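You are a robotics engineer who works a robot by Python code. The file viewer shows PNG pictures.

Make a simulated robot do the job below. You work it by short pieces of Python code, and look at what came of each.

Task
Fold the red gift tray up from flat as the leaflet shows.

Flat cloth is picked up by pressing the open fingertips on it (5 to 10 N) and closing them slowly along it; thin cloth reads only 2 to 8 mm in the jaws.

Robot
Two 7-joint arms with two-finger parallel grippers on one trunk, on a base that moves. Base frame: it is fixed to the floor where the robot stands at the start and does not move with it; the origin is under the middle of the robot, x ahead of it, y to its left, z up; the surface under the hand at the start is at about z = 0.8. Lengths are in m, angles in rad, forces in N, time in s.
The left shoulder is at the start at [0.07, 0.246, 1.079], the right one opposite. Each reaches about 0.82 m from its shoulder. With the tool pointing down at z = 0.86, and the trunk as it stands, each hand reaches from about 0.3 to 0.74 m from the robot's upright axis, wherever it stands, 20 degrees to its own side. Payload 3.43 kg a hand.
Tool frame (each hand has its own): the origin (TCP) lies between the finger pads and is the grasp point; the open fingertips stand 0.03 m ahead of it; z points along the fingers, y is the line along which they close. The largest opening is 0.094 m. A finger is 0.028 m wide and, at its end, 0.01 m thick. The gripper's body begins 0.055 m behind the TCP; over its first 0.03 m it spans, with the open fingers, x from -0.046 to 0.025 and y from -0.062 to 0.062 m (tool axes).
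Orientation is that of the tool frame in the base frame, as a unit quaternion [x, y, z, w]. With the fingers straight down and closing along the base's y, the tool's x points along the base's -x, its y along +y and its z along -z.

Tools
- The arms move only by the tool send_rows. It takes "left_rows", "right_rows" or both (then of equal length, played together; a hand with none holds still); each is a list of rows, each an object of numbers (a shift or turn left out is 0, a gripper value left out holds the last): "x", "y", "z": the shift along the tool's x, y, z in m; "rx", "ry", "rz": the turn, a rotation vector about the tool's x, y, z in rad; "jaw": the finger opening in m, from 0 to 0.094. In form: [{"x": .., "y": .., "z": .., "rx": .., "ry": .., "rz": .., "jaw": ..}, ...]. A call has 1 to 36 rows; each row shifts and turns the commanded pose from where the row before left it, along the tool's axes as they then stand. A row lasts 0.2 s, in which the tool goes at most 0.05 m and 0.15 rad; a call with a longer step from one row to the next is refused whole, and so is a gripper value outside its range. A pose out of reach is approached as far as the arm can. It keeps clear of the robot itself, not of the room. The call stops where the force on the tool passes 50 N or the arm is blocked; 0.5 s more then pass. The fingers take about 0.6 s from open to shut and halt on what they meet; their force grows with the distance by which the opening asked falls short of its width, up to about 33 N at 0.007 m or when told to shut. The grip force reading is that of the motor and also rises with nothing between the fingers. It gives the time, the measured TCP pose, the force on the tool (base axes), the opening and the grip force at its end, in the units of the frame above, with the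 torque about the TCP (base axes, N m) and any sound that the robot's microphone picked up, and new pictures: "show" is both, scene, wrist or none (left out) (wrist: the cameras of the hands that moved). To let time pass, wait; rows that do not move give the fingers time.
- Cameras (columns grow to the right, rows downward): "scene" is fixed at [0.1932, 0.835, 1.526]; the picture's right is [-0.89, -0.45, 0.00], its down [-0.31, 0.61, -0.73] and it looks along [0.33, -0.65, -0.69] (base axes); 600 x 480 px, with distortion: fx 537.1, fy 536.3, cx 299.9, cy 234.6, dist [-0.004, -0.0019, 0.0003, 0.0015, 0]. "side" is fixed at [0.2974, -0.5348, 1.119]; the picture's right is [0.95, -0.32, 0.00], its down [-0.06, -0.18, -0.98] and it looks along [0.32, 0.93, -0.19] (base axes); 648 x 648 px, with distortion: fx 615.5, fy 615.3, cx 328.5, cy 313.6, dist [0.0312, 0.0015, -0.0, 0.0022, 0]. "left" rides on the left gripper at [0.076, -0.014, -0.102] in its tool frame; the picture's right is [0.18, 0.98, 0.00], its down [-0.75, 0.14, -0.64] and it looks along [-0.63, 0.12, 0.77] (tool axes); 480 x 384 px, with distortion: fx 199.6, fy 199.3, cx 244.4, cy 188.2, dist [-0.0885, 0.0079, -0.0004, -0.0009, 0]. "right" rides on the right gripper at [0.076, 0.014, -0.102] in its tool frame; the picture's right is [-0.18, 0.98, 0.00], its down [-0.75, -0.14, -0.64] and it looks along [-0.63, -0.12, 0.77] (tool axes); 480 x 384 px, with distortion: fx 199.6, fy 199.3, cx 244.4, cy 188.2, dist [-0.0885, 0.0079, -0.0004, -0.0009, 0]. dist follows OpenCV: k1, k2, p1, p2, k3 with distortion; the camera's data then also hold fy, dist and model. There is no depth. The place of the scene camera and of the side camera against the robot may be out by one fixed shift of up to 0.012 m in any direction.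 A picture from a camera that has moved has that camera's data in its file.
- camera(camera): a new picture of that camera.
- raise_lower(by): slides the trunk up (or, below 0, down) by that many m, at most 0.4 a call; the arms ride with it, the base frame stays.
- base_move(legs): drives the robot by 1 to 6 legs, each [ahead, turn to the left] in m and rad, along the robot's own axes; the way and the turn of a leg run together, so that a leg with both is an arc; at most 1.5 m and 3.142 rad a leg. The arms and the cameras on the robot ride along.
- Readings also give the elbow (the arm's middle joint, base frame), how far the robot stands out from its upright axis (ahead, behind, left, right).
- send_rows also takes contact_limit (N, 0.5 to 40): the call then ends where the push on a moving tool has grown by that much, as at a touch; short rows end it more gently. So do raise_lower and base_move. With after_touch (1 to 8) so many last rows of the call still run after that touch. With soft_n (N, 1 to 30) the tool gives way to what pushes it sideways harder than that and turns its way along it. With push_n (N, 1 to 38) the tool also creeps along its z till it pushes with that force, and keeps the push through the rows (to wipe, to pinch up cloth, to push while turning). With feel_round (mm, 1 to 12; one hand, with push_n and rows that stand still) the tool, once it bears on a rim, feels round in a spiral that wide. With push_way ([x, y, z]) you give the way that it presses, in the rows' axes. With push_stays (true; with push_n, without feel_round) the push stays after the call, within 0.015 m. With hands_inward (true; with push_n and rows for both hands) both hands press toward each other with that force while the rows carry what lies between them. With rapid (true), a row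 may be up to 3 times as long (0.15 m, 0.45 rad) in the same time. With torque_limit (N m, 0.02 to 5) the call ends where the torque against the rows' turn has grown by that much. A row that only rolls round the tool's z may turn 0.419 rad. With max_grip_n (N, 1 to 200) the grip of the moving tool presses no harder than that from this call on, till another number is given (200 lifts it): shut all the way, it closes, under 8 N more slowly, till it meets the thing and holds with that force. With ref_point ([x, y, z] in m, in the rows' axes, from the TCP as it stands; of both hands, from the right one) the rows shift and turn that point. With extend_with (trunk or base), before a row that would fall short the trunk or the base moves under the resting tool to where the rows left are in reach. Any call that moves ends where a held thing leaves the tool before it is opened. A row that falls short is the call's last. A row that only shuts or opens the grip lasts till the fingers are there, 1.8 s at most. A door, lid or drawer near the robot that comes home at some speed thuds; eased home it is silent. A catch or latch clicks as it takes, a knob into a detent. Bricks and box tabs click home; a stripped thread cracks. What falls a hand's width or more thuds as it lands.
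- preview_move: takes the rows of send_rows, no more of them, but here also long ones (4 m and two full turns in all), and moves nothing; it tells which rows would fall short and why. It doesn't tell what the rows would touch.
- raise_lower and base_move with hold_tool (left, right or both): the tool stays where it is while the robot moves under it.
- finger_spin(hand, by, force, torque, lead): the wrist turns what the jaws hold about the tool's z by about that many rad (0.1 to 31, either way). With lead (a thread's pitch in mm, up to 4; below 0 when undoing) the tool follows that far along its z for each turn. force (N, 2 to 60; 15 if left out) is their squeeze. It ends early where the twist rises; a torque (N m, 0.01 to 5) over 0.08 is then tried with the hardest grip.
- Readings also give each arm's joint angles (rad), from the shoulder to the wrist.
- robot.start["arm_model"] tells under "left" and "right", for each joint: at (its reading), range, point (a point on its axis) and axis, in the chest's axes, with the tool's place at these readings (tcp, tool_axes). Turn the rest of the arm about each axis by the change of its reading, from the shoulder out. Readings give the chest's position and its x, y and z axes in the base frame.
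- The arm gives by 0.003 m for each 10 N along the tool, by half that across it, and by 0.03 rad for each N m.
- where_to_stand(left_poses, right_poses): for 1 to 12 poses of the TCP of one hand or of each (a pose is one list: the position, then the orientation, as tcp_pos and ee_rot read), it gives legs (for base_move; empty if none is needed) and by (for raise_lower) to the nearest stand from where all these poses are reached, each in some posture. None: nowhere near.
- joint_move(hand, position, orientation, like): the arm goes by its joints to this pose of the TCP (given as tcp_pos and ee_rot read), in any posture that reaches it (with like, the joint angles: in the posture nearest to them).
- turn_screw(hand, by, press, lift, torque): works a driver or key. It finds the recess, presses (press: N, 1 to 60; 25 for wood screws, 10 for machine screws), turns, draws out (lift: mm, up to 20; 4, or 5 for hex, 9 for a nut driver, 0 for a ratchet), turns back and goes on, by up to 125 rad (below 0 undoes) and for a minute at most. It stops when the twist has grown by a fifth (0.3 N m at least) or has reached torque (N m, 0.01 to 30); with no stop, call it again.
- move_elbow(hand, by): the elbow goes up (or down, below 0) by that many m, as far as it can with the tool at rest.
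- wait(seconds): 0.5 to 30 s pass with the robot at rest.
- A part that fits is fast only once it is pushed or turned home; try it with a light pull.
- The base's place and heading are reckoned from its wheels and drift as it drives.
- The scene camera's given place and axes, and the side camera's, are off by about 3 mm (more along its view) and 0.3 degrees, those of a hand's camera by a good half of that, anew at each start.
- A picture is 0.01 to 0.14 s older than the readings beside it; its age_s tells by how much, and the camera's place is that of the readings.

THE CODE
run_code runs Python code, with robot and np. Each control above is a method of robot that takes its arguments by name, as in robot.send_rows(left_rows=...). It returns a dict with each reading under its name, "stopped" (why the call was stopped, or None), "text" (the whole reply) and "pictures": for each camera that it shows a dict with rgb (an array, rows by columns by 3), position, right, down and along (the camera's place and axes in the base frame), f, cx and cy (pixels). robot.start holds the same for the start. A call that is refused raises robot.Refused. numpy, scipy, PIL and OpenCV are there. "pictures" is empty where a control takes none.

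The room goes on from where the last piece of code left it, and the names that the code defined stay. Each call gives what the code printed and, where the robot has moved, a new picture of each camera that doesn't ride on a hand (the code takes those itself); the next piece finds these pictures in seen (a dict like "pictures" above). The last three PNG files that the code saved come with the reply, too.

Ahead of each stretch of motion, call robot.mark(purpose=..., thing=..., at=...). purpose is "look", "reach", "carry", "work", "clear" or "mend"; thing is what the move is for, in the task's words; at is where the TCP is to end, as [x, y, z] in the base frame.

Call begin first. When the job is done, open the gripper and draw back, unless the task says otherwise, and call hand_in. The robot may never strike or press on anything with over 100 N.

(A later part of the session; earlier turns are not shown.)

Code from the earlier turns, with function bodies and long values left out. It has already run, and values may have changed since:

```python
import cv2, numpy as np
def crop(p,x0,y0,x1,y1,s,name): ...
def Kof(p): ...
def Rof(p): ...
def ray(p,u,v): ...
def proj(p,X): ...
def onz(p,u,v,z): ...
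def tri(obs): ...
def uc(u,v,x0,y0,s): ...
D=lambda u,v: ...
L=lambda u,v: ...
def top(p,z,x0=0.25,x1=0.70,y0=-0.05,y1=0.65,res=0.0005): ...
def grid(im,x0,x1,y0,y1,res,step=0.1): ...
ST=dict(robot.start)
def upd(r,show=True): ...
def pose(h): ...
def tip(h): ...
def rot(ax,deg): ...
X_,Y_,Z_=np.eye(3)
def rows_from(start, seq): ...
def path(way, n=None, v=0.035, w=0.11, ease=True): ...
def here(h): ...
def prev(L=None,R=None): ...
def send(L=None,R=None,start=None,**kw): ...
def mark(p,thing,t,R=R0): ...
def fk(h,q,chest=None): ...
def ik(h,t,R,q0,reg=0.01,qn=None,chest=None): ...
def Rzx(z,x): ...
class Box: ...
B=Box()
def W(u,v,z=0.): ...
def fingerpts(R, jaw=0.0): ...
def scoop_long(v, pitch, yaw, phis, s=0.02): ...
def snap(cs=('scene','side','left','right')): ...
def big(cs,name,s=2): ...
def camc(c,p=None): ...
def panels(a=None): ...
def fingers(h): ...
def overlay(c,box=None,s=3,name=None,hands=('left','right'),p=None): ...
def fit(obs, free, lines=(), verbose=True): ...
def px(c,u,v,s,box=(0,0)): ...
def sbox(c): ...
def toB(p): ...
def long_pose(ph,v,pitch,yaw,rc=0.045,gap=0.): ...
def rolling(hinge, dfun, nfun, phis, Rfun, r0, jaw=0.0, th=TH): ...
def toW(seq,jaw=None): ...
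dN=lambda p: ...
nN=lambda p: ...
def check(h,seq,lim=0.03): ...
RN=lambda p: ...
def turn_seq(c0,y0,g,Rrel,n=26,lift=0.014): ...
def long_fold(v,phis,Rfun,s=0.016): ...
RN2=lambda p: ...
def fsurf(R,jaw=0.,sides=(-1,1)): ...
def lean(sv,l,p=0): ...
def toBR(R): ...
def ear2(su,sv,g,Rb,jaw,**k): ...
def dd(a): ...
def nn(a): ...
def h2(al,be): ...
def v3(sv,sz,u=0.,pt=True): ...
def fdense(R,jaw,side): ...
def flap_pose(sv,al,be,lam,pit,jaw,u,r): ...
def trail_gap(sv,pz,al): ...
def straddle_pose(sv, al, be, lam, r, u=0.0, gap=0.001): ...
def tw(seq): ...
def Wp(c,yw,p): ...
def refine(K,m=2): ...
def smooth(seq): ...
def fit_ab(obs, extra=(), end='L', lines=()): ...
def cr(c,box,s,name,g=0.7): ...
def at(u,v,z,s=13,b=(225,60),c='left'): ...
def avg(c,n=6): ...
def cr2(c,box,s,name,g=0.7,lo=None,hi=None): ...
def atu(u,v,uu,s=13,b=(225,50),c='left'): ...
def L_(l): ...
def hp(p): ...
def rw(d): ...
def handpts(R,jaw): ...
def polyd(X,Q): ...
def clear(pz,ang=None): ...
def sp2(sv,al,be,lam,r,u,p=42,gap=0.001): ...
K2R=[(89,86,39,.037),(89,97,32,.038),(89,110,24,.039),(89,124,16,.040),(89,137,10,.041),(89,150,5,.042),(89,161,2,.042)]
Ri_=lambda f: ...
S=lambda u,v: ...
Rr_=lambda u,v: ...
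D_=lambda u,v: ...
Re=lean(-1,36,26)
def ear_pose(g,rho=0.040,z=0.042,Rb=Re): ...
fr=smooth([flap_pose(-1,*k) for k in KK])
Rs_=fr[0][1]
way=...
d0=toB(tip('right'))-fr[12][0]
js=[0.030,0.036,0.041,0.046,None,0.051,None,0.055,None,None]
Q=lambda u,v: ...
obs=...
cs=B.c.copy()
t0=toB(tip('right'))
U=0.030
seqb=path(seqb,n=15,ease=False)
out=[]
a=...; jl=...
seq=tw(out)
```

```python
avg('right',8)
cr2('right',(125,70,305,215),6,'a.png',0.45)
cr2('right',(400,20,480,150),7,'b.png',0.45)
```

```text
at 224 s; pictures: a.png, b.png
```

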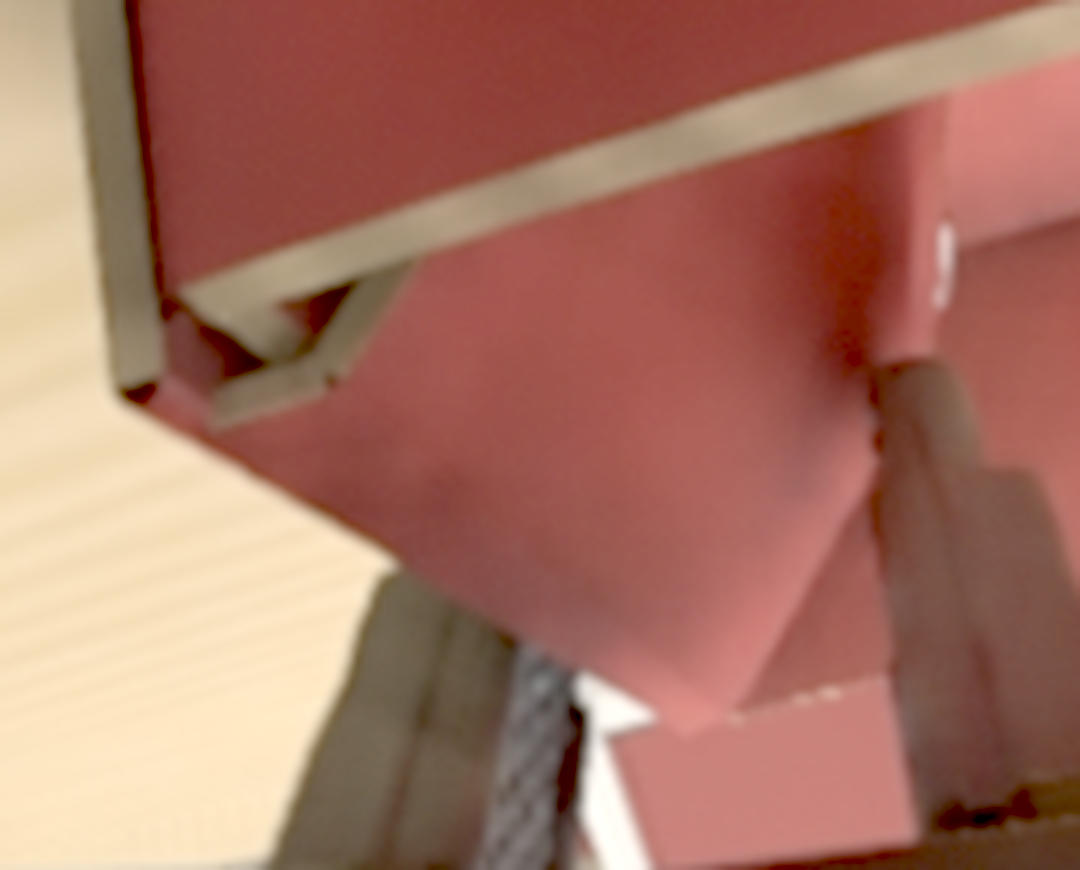

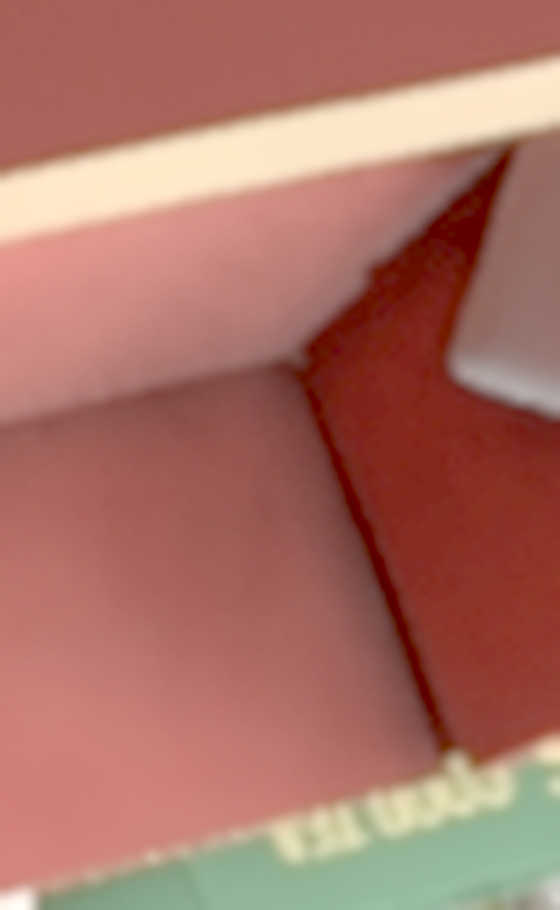

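```python
Q=lambda u,v:px('right',u,v,6,(125,70)); Q2=lambda u,v:px('right',u,v,7,(400,20))
obs=[('right','N',3,*Q(198,305)),('right','R',3,*Q(140,385)),('right','R',2,*Q(685,728)),('right','Li',2,*Q2(303,365)),('right','Li',1,*Q2(450,765))]
lines=[('right','R',0,3,*Q(103,0)),('right','N',2,3,*Q(1000,48)),('right','Ri',2,3,*Q(935,350))]
Bk=(B.c.copy(),B.yaw)
B.a.update(Rs=87,Ri=48)
fit(obs,['x','y','z','yaw','N','R','Ri'],lines)
overlay('right',box=(125,70,305,215),s=6,name='a.png')
print(toB(tip('right')),toBR(pose('right')[1]))
```

```text
{'x': np.float64(476.8), 'y': np.float64(110.6), 'z': np.float64(798.4), 'yaw': np.float64(6.4), 'N': np.float64(85.6), 'R': np.float64(87.0), 'Ri': np.float64(49.8)} rms mm 0.76
[ 0.0297 -0.0973  0.0466] [[-0.7399  0.0111  0.6726]
 [ 0.0889  0.9927  0.0814]
 [-0.6668  0.12   -0.7355]]
at 224 s; pictures: a.png
```

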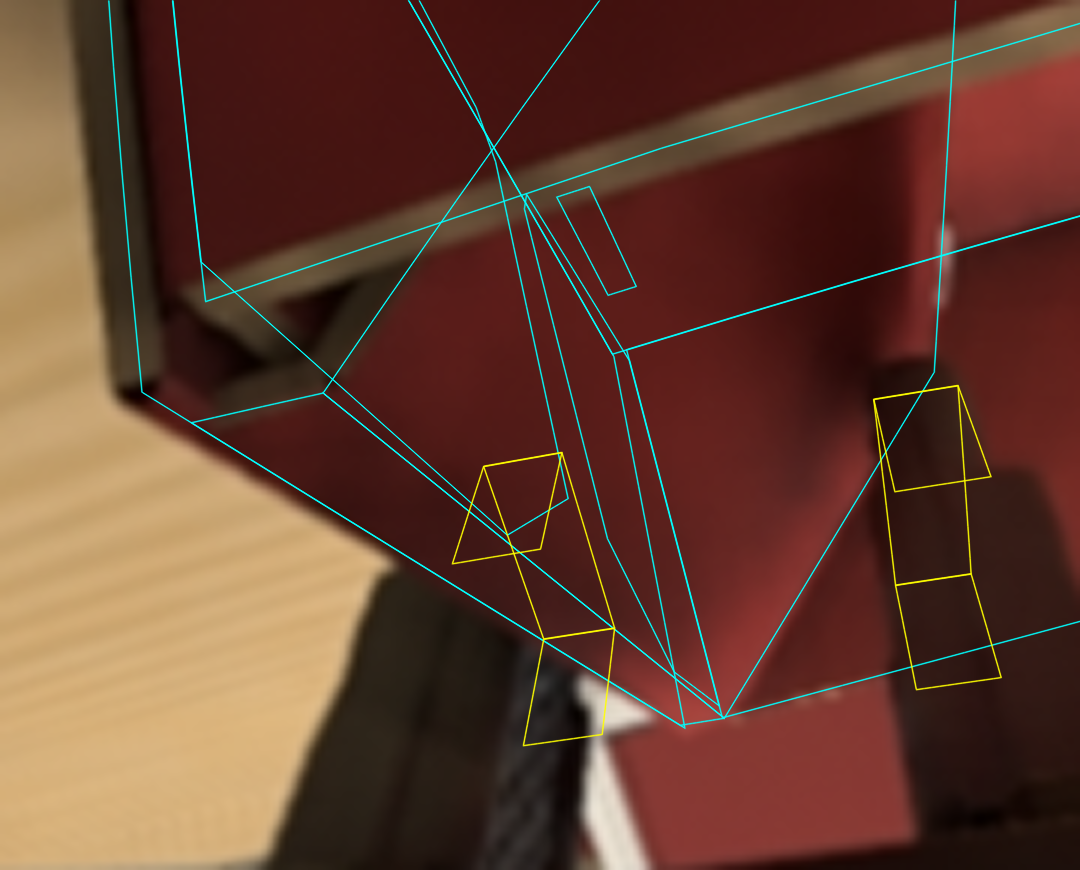

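```python
B.c[:]=[0.4765,0.1112,0.802]; B.yaw=6.2
t0=toB(tip('right')); print(t0); U=0.030
seqb=[(np.array([U,v,z]),lean(-1,l,42),j) for v,z,l,j in [(-0.1000,0.0395,5.5,None),(-0.1020,0.0362,4,0.034),(-0.1040,0.0330,2.5,0.030),(-0.1060,0.0302,1,0.026),(-0.1076,0.0278,0,0.022),(-0.1086,0.0260,-0.7,0.018),(-0.1086,0.0255,-0.7,0.010),(-0.1086,0.0255,-0.7,None),(-0.1086,0.0255,-0.7,None)]]
seq=tw(seqb); check('right',seq,0.008)
mark('work','right inner wall and its tabs',seq[-1][0],seq[-1][1])
r=send(R=seq,max_grip_n=16,contact_limit=16,show='both')
snap(); avg('scene',4); avg('right',6)
B.a.update(R=90,Rs=62,Ri=118)
overlay('scene',box=(295,115,405,220),s=9,name='a.png')
cr2('right',(135,130,275,235),7,'b.png',0.45,0,120)
print(toB(tip('right')),toBR(pose('right')[1]))
```

```text
[ 0.0302 -0.0978  0.043 ]
right steps mm [4 4 4 3 3 2 1 0 0]
t 225.7 stopped: stopped in row 8 (right hand): the force on the tool changed by as much as was asked; the commanded pose now lies on the row's line, as far along as the tool got
  left tip [0.4913 0.2238 0.8159] z [ 0.6378  0.0781 -0.7662] F [0.1, 1.6, 26.1] M [-0.18, 1.05, 0.22] jaw 0.0136 16.4 q [2.58, -0.126, 0.103, 2.346, 0.166, 0.538, -0.192]
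  right tip [0.5187 0.0108 0.8359] z [ 0.6751  0.1115 -0.7292] F [-3.0, 1.1, 1.9] M [0.45, -0.01, 0.14] jaw 0.0227 14.9 q [1.461, 0.443, 1.435, 1.993, 0.159, 1.634, -2.044]
right joints allow a turn about the tool's z of: [4.712, -2.094]
chest position: [-0.0038, -0.0015, 1.0756]
stops so far: 2, the hardest at 61 N
stopped in row 8 (right hand): the force on the tool changed by as much as was asked; the commanded pose now lies on the row's line, as far along as the tool got
[ 0.0311 -0.1043  0.0339] [[-0.73   -0.0161  0.6832]
 [ 0.0135  0.9992  0.038 ]
 [-0.6833  0.0369 -0.7292]]
at 226 s; pictures: scene, side, a.png, b.png
```

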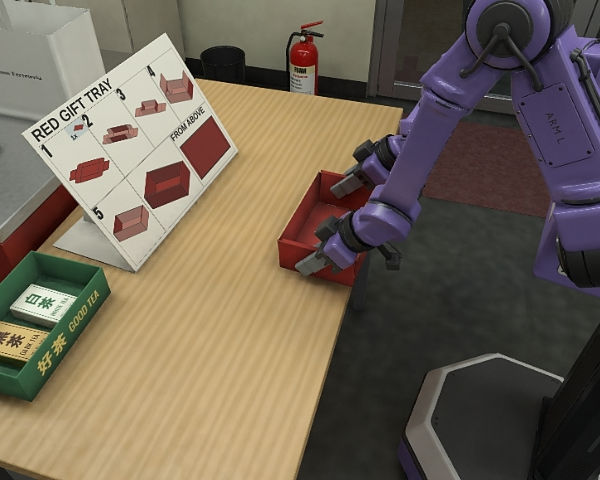

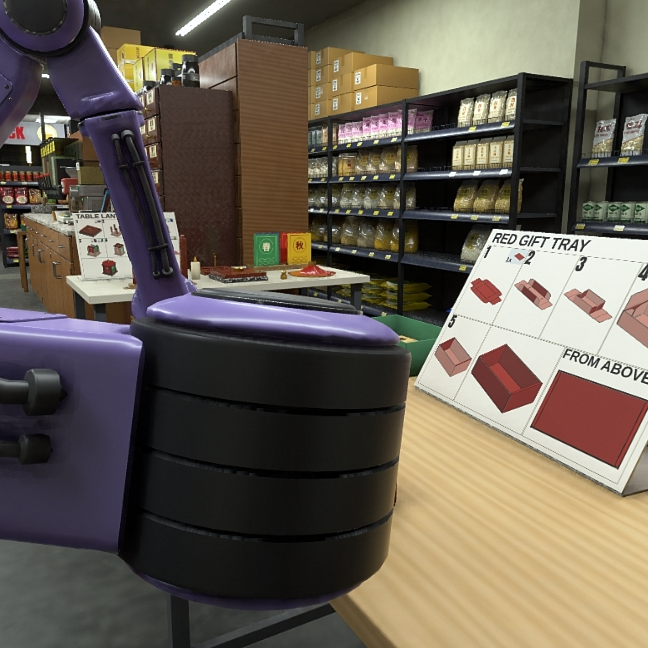

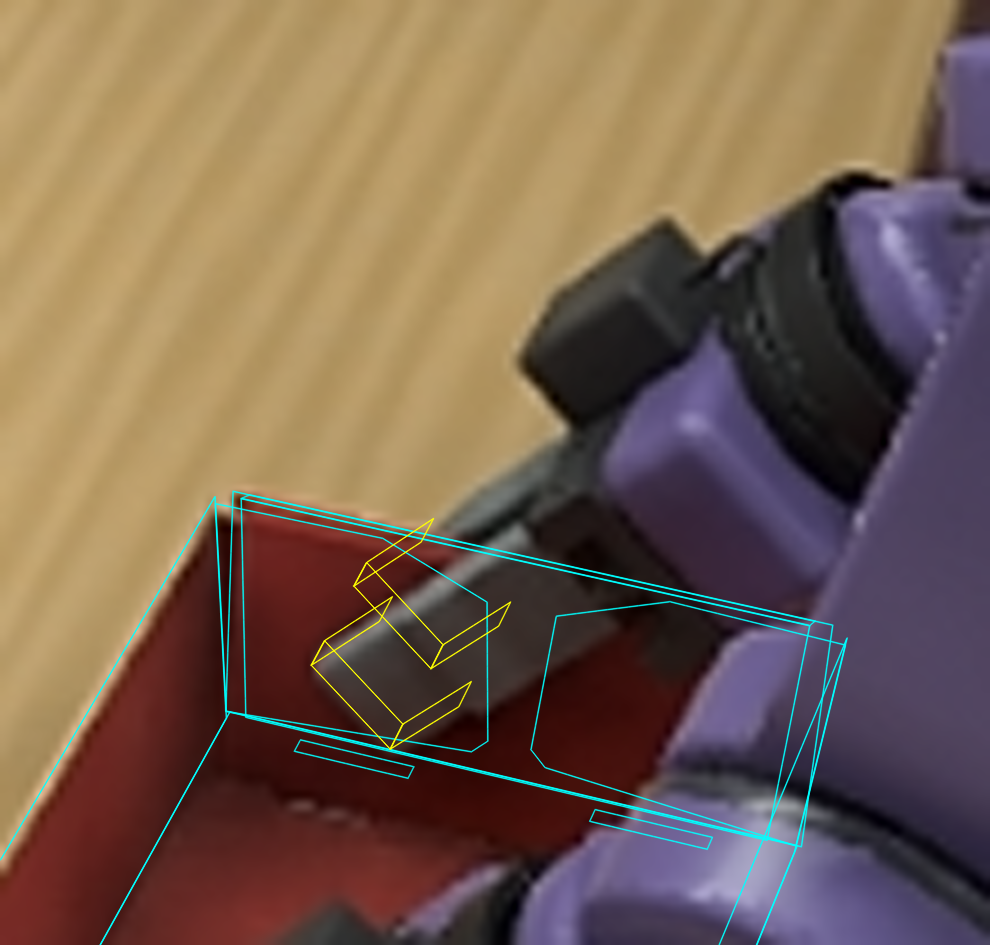

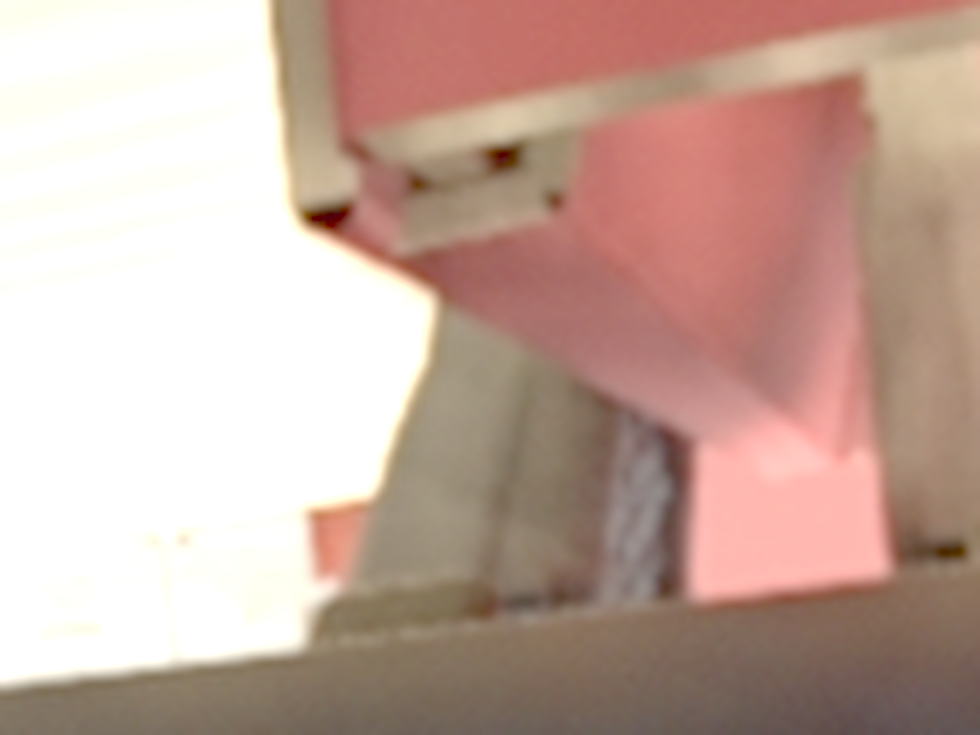

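```python
t0=toB(tip('right')); Rb=toBR(pose('right')[1]); U=t0[0]
def RR(l,p=41): return lean(-1,l,p)
rowsA=[(-0.1038,0.0335,1.5,0.029),(-0.1036,0.030,0,None),(-0.1036,0.026,-1.5,None),(-0.1040,0.0228,-3,None),(-0.1042,0.0222,-3,None)]
rowsB=[(-0.1050,0.0224,-3,0.0255),(-0.1060,0.0227,-3,None),(-0.1070,0.0230,-3,0.022),(-0.1080,0.0234,-3,None),(-0.1088,0.0238,-3,0.018),(-0.1096,0.0242,-3,None),(-0.1102,0.0245,-3,0.014),(-0.1106,0.0248,-3,0.009),(-0.1107,0.025,-3,0.004),(-0.1107,0.025,-3,None),(-0.1107,0.025,-3,None)]
seq=tw([(np.array([U,v,z]),RR(l),j) for v,z,l,j in rowsA+rowsB]); check('right',seq,0.008)
mark('work','right inner wall and its tabs',seq[-1][0],seq[-1][1])
r=send(R=seq,max_grip_n=33,show='both')
snap(); avg('scene',6); avg('right',6)
overlay('scene',box=(295,115,405,220),s=9,name='a.png')
cr2('right',(135,130,275,235),7,'b.png',0.45,0,120)
print(toB(tip('right')),toBR(pose('right')[1]))
```

```text
right steps mm [1 4 4 3 1 1 1 1 1 1 1 1 1 0 0 0]
t 230.2 stopped: None
  left tip [0.4914 0.2238 0.8158] z [ 0.6367  0.0737 -0.7676] F [-0.3, 3.4, 27.8] M [-0.36, 1.63, 0.11] jaw 0.0136 16.6 q [2.578, -0.122, 0.101, 2.346, 0.157, 0.539, -0.192]
  right tip [0.5201 0.0036 0.826 ] z [ 0.6562  0.0351 -0.7538] F [-2.0, -3.3, 2.0] M [0.61, -0.18, 0.22] jaw 0.0137 22.6 q [1.501, 0.398, 1.389, 1.948, 0.197, 1.689, -2.086]
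right joints allow a turn about the tool's z of: [5.061, -1.745]
chest position: [-0.0022, -0.0013, 1.076]
stops so far: 2, the hardest at 61 N
[ 0.0317 -0.1117  0.024 ] [[-0.7546  0.0016  0.6561]
 [-0.0291  0.9989 -0.036 ]
 [-0.6555 -0.0463 -0.7538]]
at 230 s; pictures: scene, side, a.png, b.png
```

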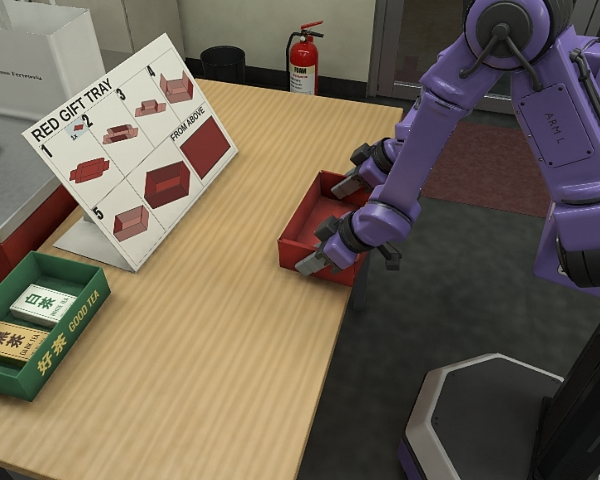

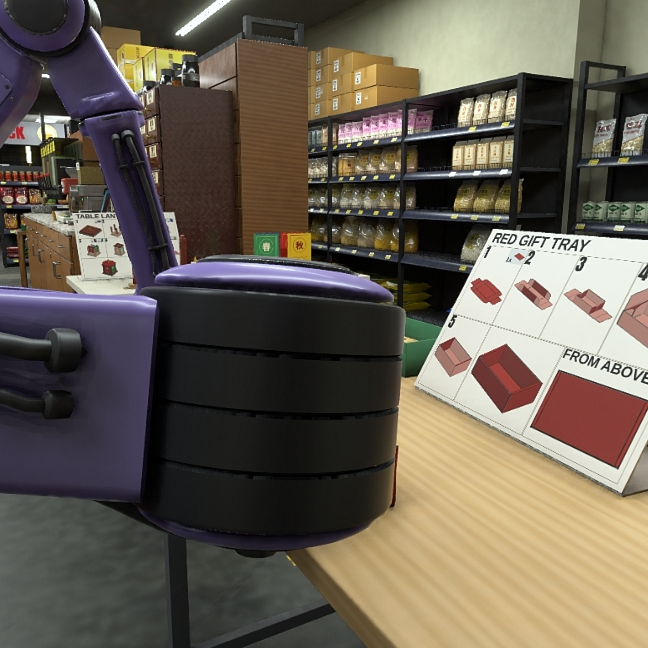

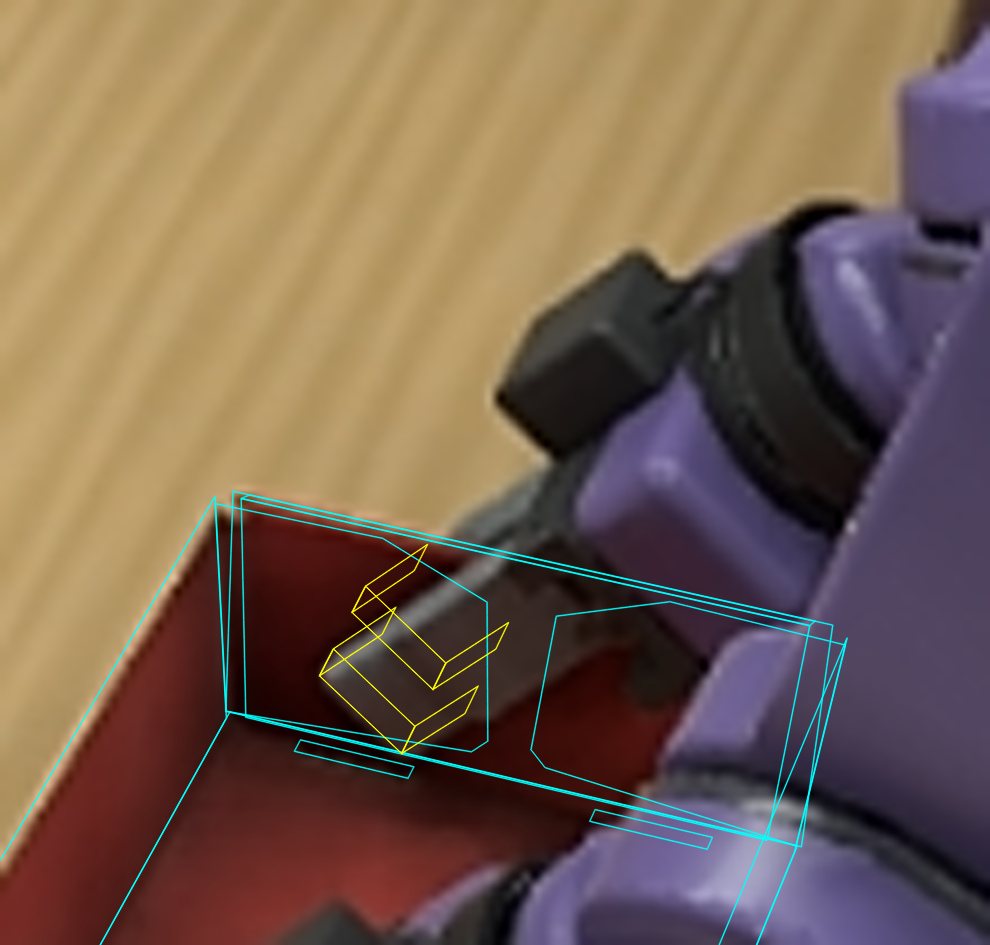

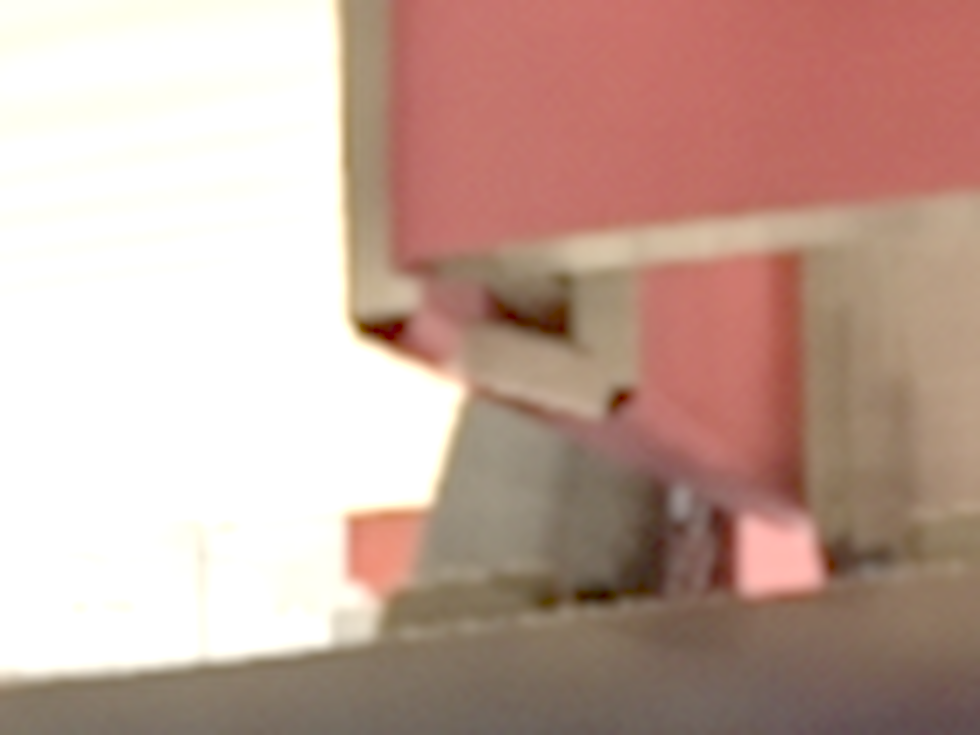

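```python
Rm=pose('right')[1]; dn=Rm.T@np.array([0,0,-1.]); pwR=list(map(float,dn))
rows=[dict(jaw=0.0,**rw(0.003)),rw(0.004),rw(0.004),rw(0.003),rw(0.002)]+[dict() for _ in range(4)]
mark('work','right inner wall and its tabs',tip('right')-[0,0,0.009],Rm)
r=upd(robot.send_rows(right_rows=rows,push_n=32,push_way=pwR,max_grip_n=33,show='both'))
snap(); avg('right',6)
cr2('right',(135,150,275,245),7,'b.png',0.45,0,120)
print(toB(tip('right')))
if 'heard' not in r:
    r=upd(robot.send_rows(right_rows=[dict(jaw=0.0)]+[dict() for _ in range(6)],push_n=36,push_way=pwR,max_grip_n=10,show='both'))
    snap(); avg('right',6)
    cr2('right',(135,150,275,245),7,'c.png',0.45,0,120)
    print(toB(tip('right')))
```

```text
t 232.2 stopped: None
  left tip [0.4913 0.2238 0.8159] z [ 0.6367  0.0737 -0.7676] F [2.9, 3.4, 23.8] M [-0.3, 1.23, 0.11] jaw 0.0136 16.2 q [2.573, -0.12, 0.099, 2.339, 0.157, 0.538, -0.192]
  right tip [0.5192 0.0042 0.8191] z [ 0.6461  0.0438 -0.762 ] F [1.6, -6.6, 30.6] M [0.64, 0.87, 0.3] jaw 0.0138 24.2 q [1.487, 0.4, 1.386, 1.936, 0.206, 1.662, -2.077]
right joints allow a turn about the tool's z of: [5.061, -1.92]
chest position: [-0.0033, -0.0016, 1.0761]
heard: click, click
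stops so far: 2, the hardest at 61 N
[ 0.0309 -0.111   0.0171]
at 232 s; pictures: scene, side, b.png
```

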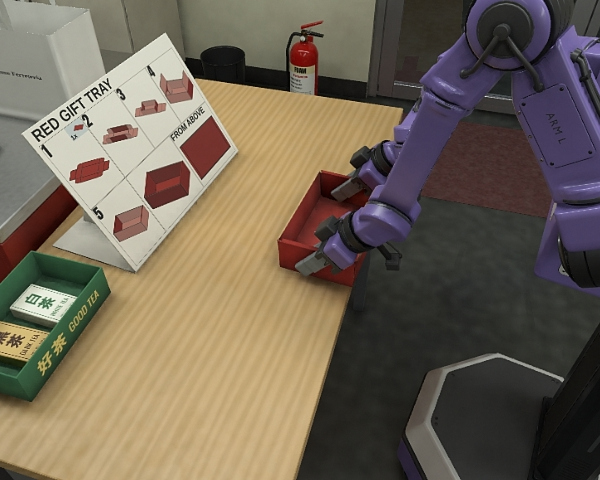

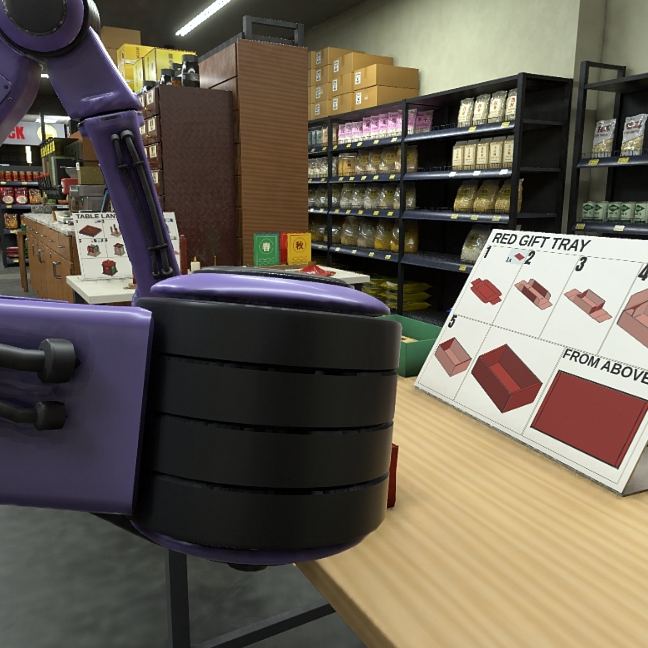

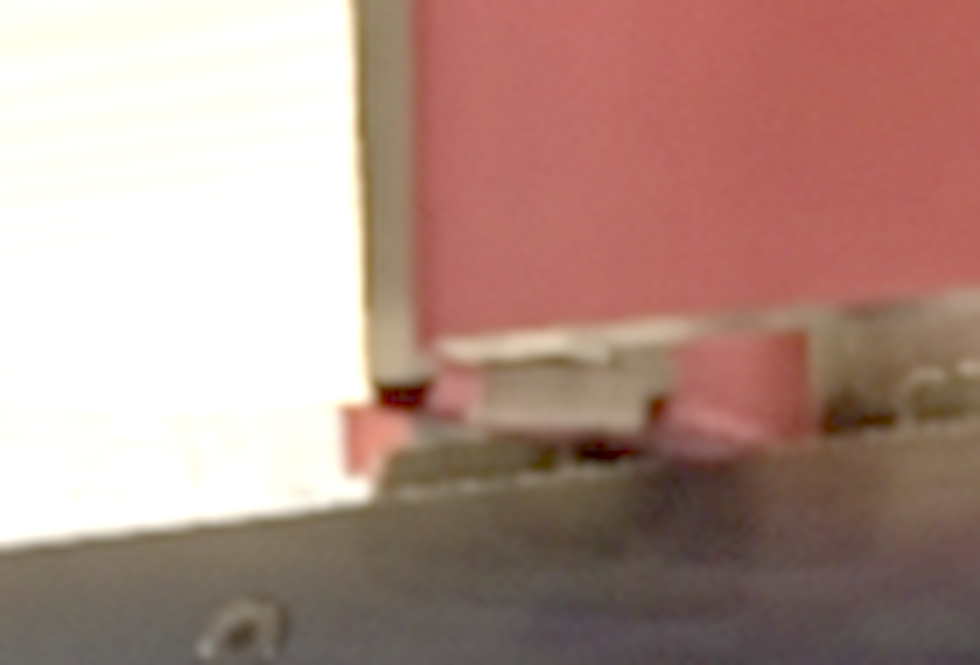

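```python
nrm=np.array([0.983,0.184,0.]); D=0.06
def wrows(h,steps):
    R=pose(h)[1]; out=[]
    for s in steps:
        d=R.T@np.array(s); out.append(dict(x=float(d[0]),y=float(d[1]),z=float(d[2])))
    return out
prof=np.array([0,0,0.04,0.11,0.17,0.19,0.19,0.17,0.10,0.03])
def steps(up): return [nrm*D*p+Z_*up*w for p,w in zip(prof,[0.5,0.5]+[0]*8)]
mark('carry','red gift tray',tip('right')+nrm*D,pose('right')[1])
r=upd(robot.send_rows(left_rows=wrows('left',steps(0.0095)),right_rows=wrows('right',steps(0.0115)),max_grip_n=12,show='both'))
snap(); avg('left',6); avg('right',6); avg('scene',4)
cr2('left',(215,160,325,235),8,'a.png',0.45,0,120)
cr2('right',(135,150,275,245),7,'b.png',0.45,0,120)
cr2('scene',(235,150,405,300),6,'c.png',0.7)
```

```text
t 234.6 stopped: None
  left tip [0.5503 0.2352 0.8186] z [ 0.6499  0.074  -0.7564] F [0.7, 3.9, -2.0] M [-0.26, 0.42, 0.01] jaw 0.0137 13.8 q [2.494, -0.103, 0.045, 2.149, 0.166, 0.428, -0.194]
  right tip [0.5794 0.0152 0.8196] z [ 0.6502  0.0309 -0.7591] F [-3.2, -5.5, 7.8] M [0.56, 0.24, 0.17] jaw 0.0145 13.9 q [1.463, 0.326, 1.428, 1.709, 0.269, 1.557, -2.164]
left joints allow a turn about the tool's z of: [0.698, -5.76]
right joints allow a turn about the tool's z of: [4.887, -1.571]
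chest position: [-0.0016, 0.0003, 1.0788]
stops so far: 2, the hardest at 61 N
at 235 s; pictures: scene, side, a.png, b.png, c.png
```

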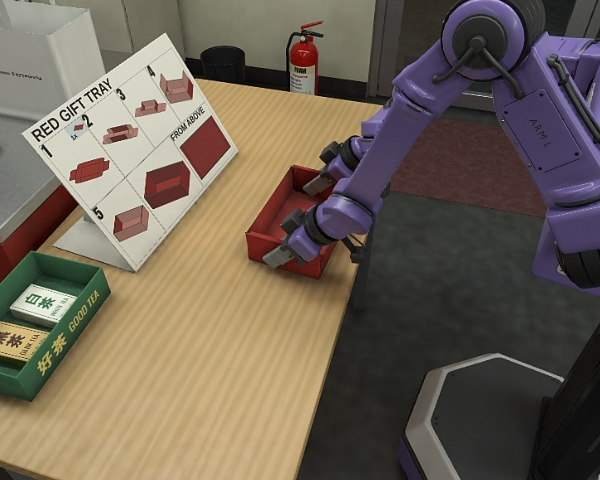

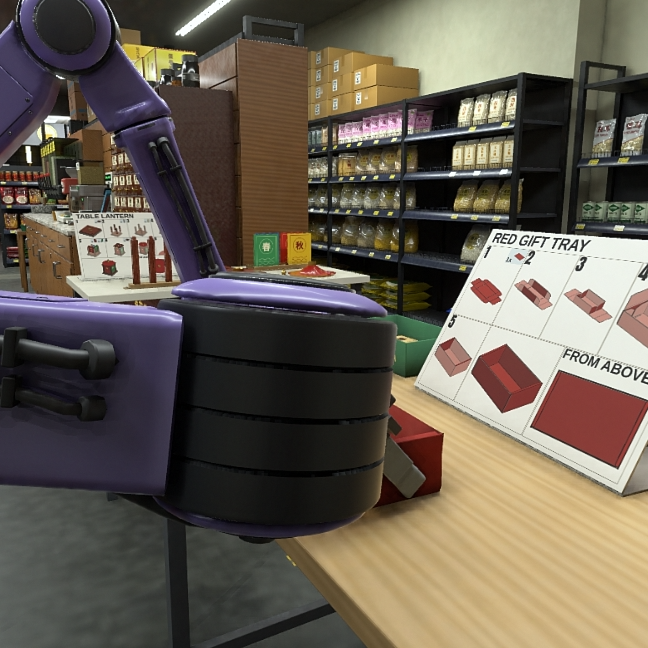

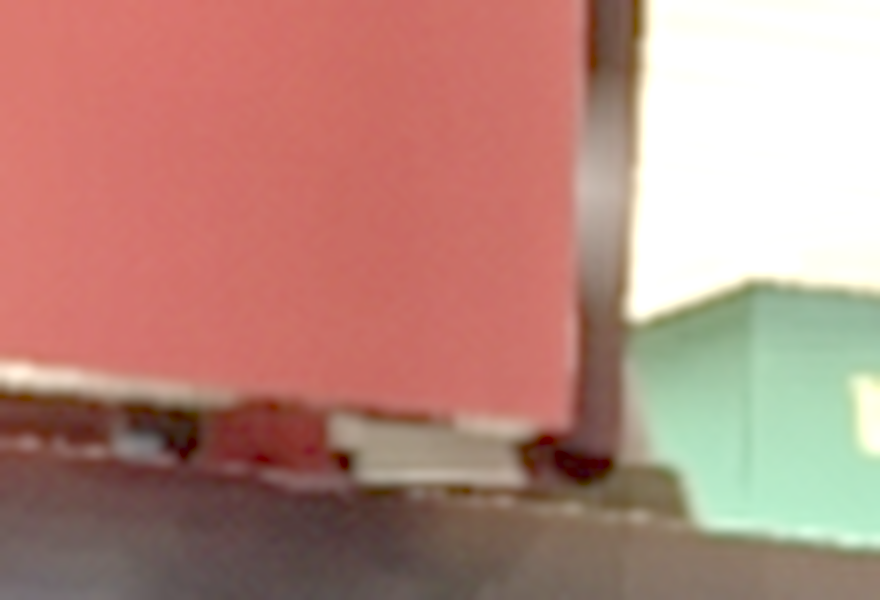

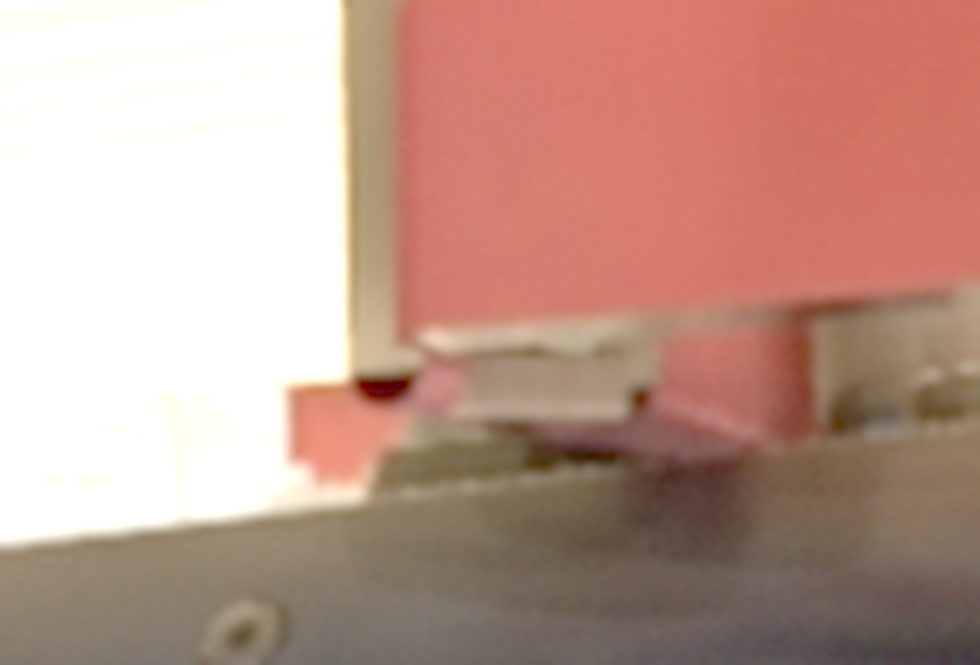

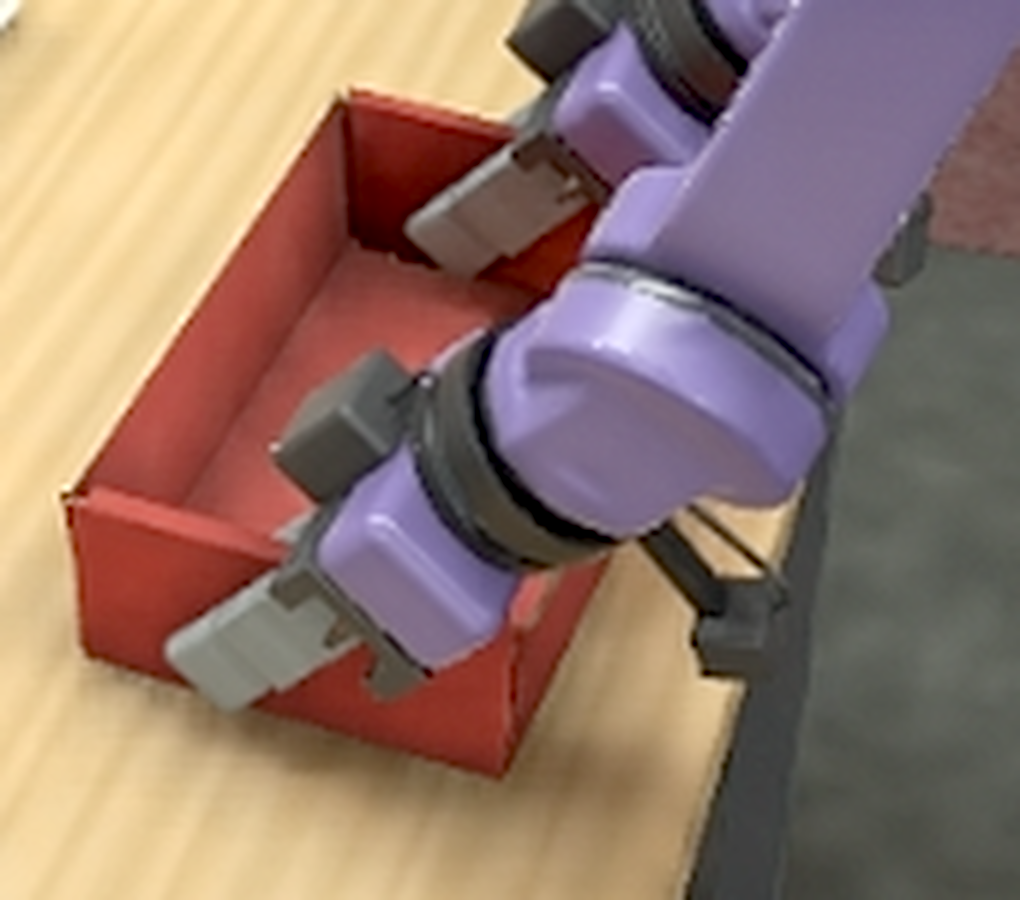

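```python
rows=[dict(jaw=0.03),dict(z=-0.003,jaw=0.045),dict(z=-0.008),dict(z=-0.009),dict()]
mark('clear','red gift tray',tip('right')-0.02*pose('right')[1][:,2],pose('right')[1])
r=upd(robot.send_rows(left_rows=rows,right_rows=rows,max_grip_n=200,show='both'))
snap(); avg('left',6); avg('right',6); avg('scene',4)
cr2('left',(190,100,330,235),7,'a.png',0.45,0,140)
cr2('right',(135,110,295,245),6,'b.png',0.45,0,140)
cr2('scene',(235,150,405,300),6,'c.png',0.7)
```

```text
t 237.2 stopped: None
  left tip [0.5403 0.2321 0.8333] z [ 0.6592  0.0781 -0.7479] F [-0.4, 0.6, -0.5] M [-0.01, -0.01, 0.01] jaw 0.0446 0.0 q [2.562, -0.117, 0.058, 2.213, 0.175, 0.435, -0.192]
  right tip [0.5658 0.0145 0.832 ] z [ 0.6495  0.0184 -0.7601] F [0.9, 0.1, 0.3] M [0.0, 0.0, -0.04] jaw 0.0455 0.0 q [1.506, 0.335, 1.417, 1.766, 0.278, 1.613, -2.162]
left joints allow a turn about the tool's z of: [0.698, -5.061]
right joints allow a turn about the tool's z of: [4.887, -1.571]
chest position: [0.0008, 0.001, 1.0776]
stops so far: 2, the hardest at 61 N
at 237 s; pictures: scene, side, a.png, b.png, c.png
```

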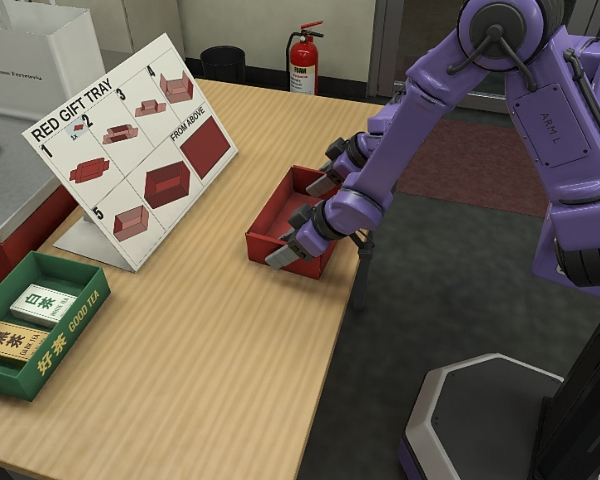

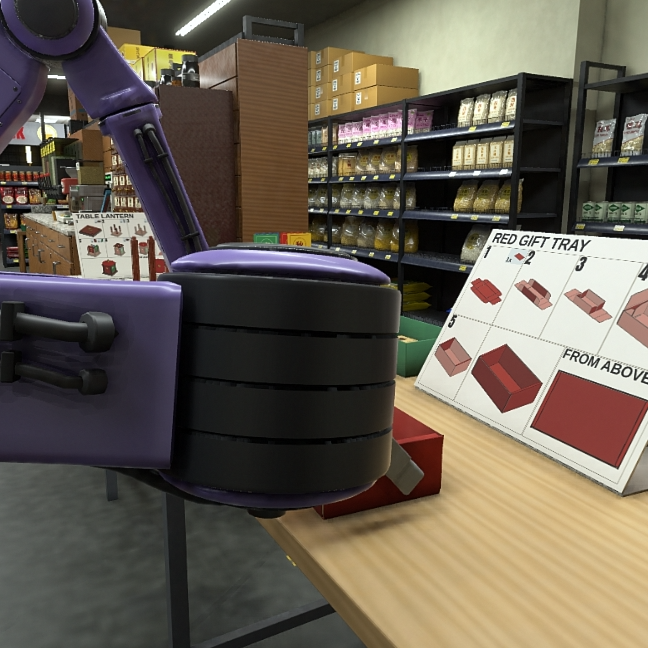

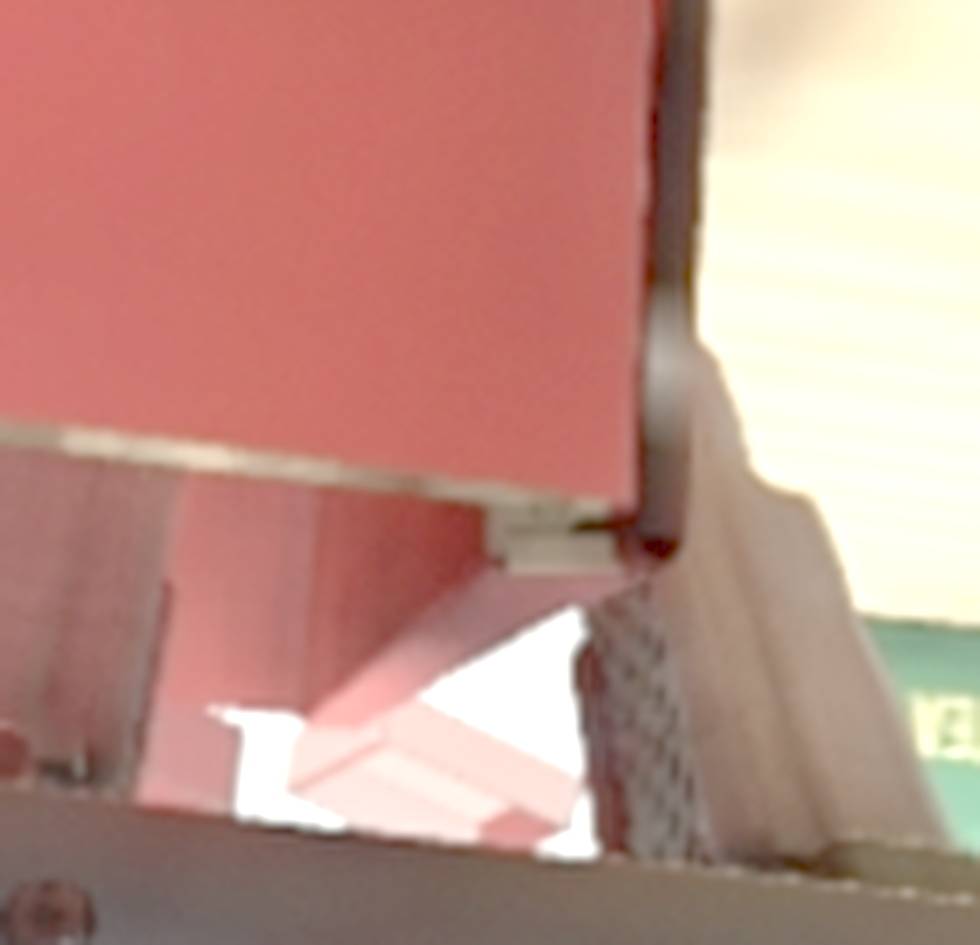

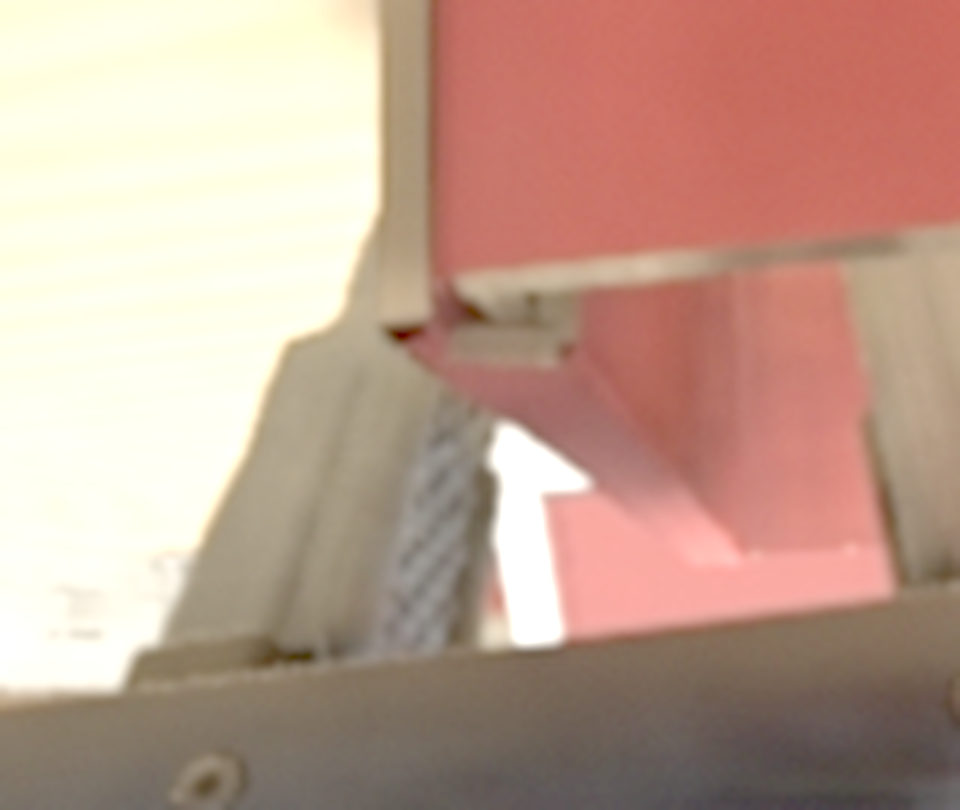

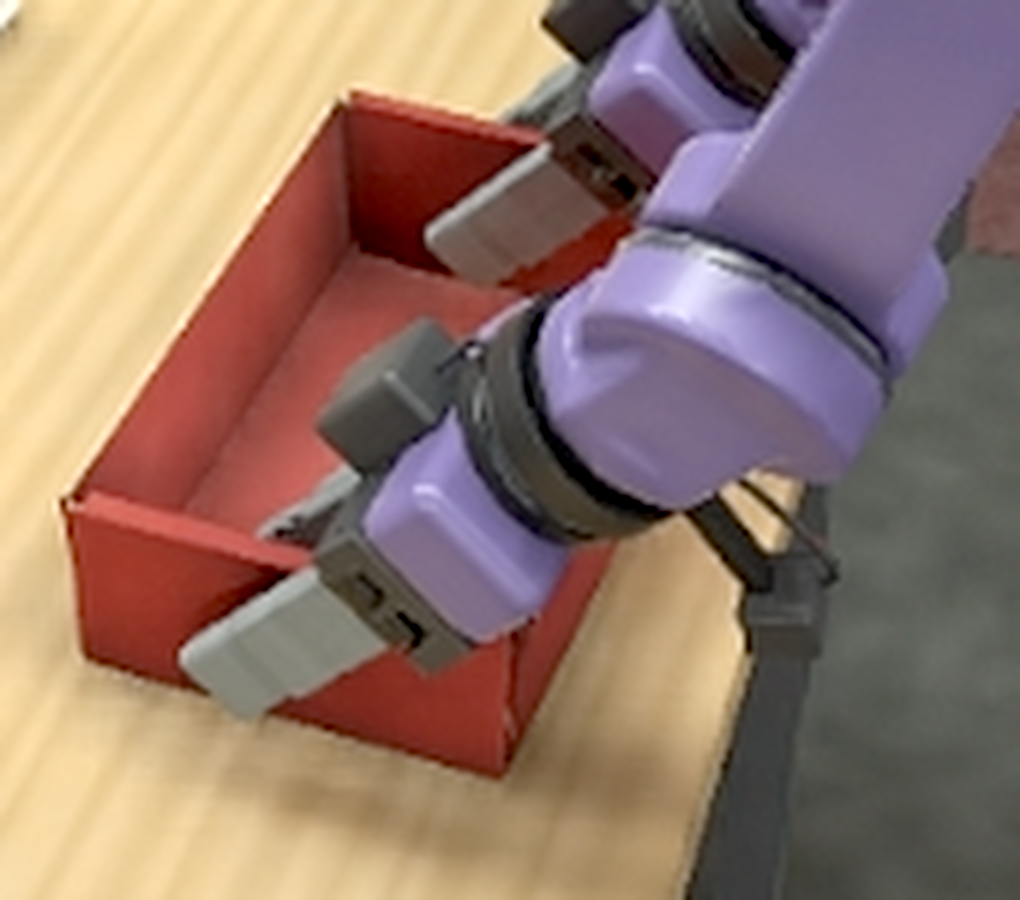

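```python
def away(h,sy):
    t=tip(h); R=pose(h)[1]
    return path([(t,R,0.045),(t+np.array([-0.028,-0.003,0.050]),R,0.05),(t+np.array([-0.052,sy*0.015,0.095]),R,0.08),(t+np.array([-0.075,sy*0.06,0.135]),R,0.094)],n=9)
Ls,Rs=away('left',1),away('right',-1)
print(robot.preview_move(left_rows=rows_from(pose('left'),Ls),right_rows=rows_from(pose('right'),Rs))['text'])
check('left',Ls,0.035); check('right',Rs,0.035)
mark('clear','red gift tray',Rs[-1][0],Rs[-1][1])
r=send(L=Ls,R=Rs,show='both')
r=upd(robot.wait(seconds=2),show=False); print(r.get('heard'))
snap(); avg('scene',6); avg('left',3); avg('right',3)
cr2('scene',(235,150,405,300),6,'a.png',0.7)
cr2('left',(0,0,480,260),2,'b.png',0.6)
cr2('right',(0,0,480,260),2,'c.png',0.6)
```

```text
every row is in reach
left steps mm [ 6 19 25 25 26 24 25 20  7]
right steps mm [ 6 19 25 25 25 23 25 20  7]
t 241.3 stopped: None
  left tip [0.4627 0.2913 0.9694] z [ 0.6608  0.0767 -0.7466] F [0.3, 0.1, 0.6] M [-0.02, 0.01, 0.04] jaw 0.0926 0.0 q [2.738, 1.503, 0.625, 2.503, 0.668, 1.574, -2.496]
  right tip [ 0.4914 -0.0461  0.9665] z [ 0.651   0.0161 -0.7589] F [0.1, -0.9, -0.7] M [0.01, -0.02, -0.02] jaw 0.0932 0.1 q [1.799, 0.595, 1.555, 2.173, 0.478, 1.876, -2.279]
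left joints allow a turn about the tool's z of: [0.524, -5.411]
right joints allow a turn about the tool's z of: [6.283, -1.222]
chest position: [-0.0004, 0.0005, 1.0755]
stops so far: 2, the hardest at 61 N
None
at 243 s; pictures: scene, side, a.png, b.png, c.png
```

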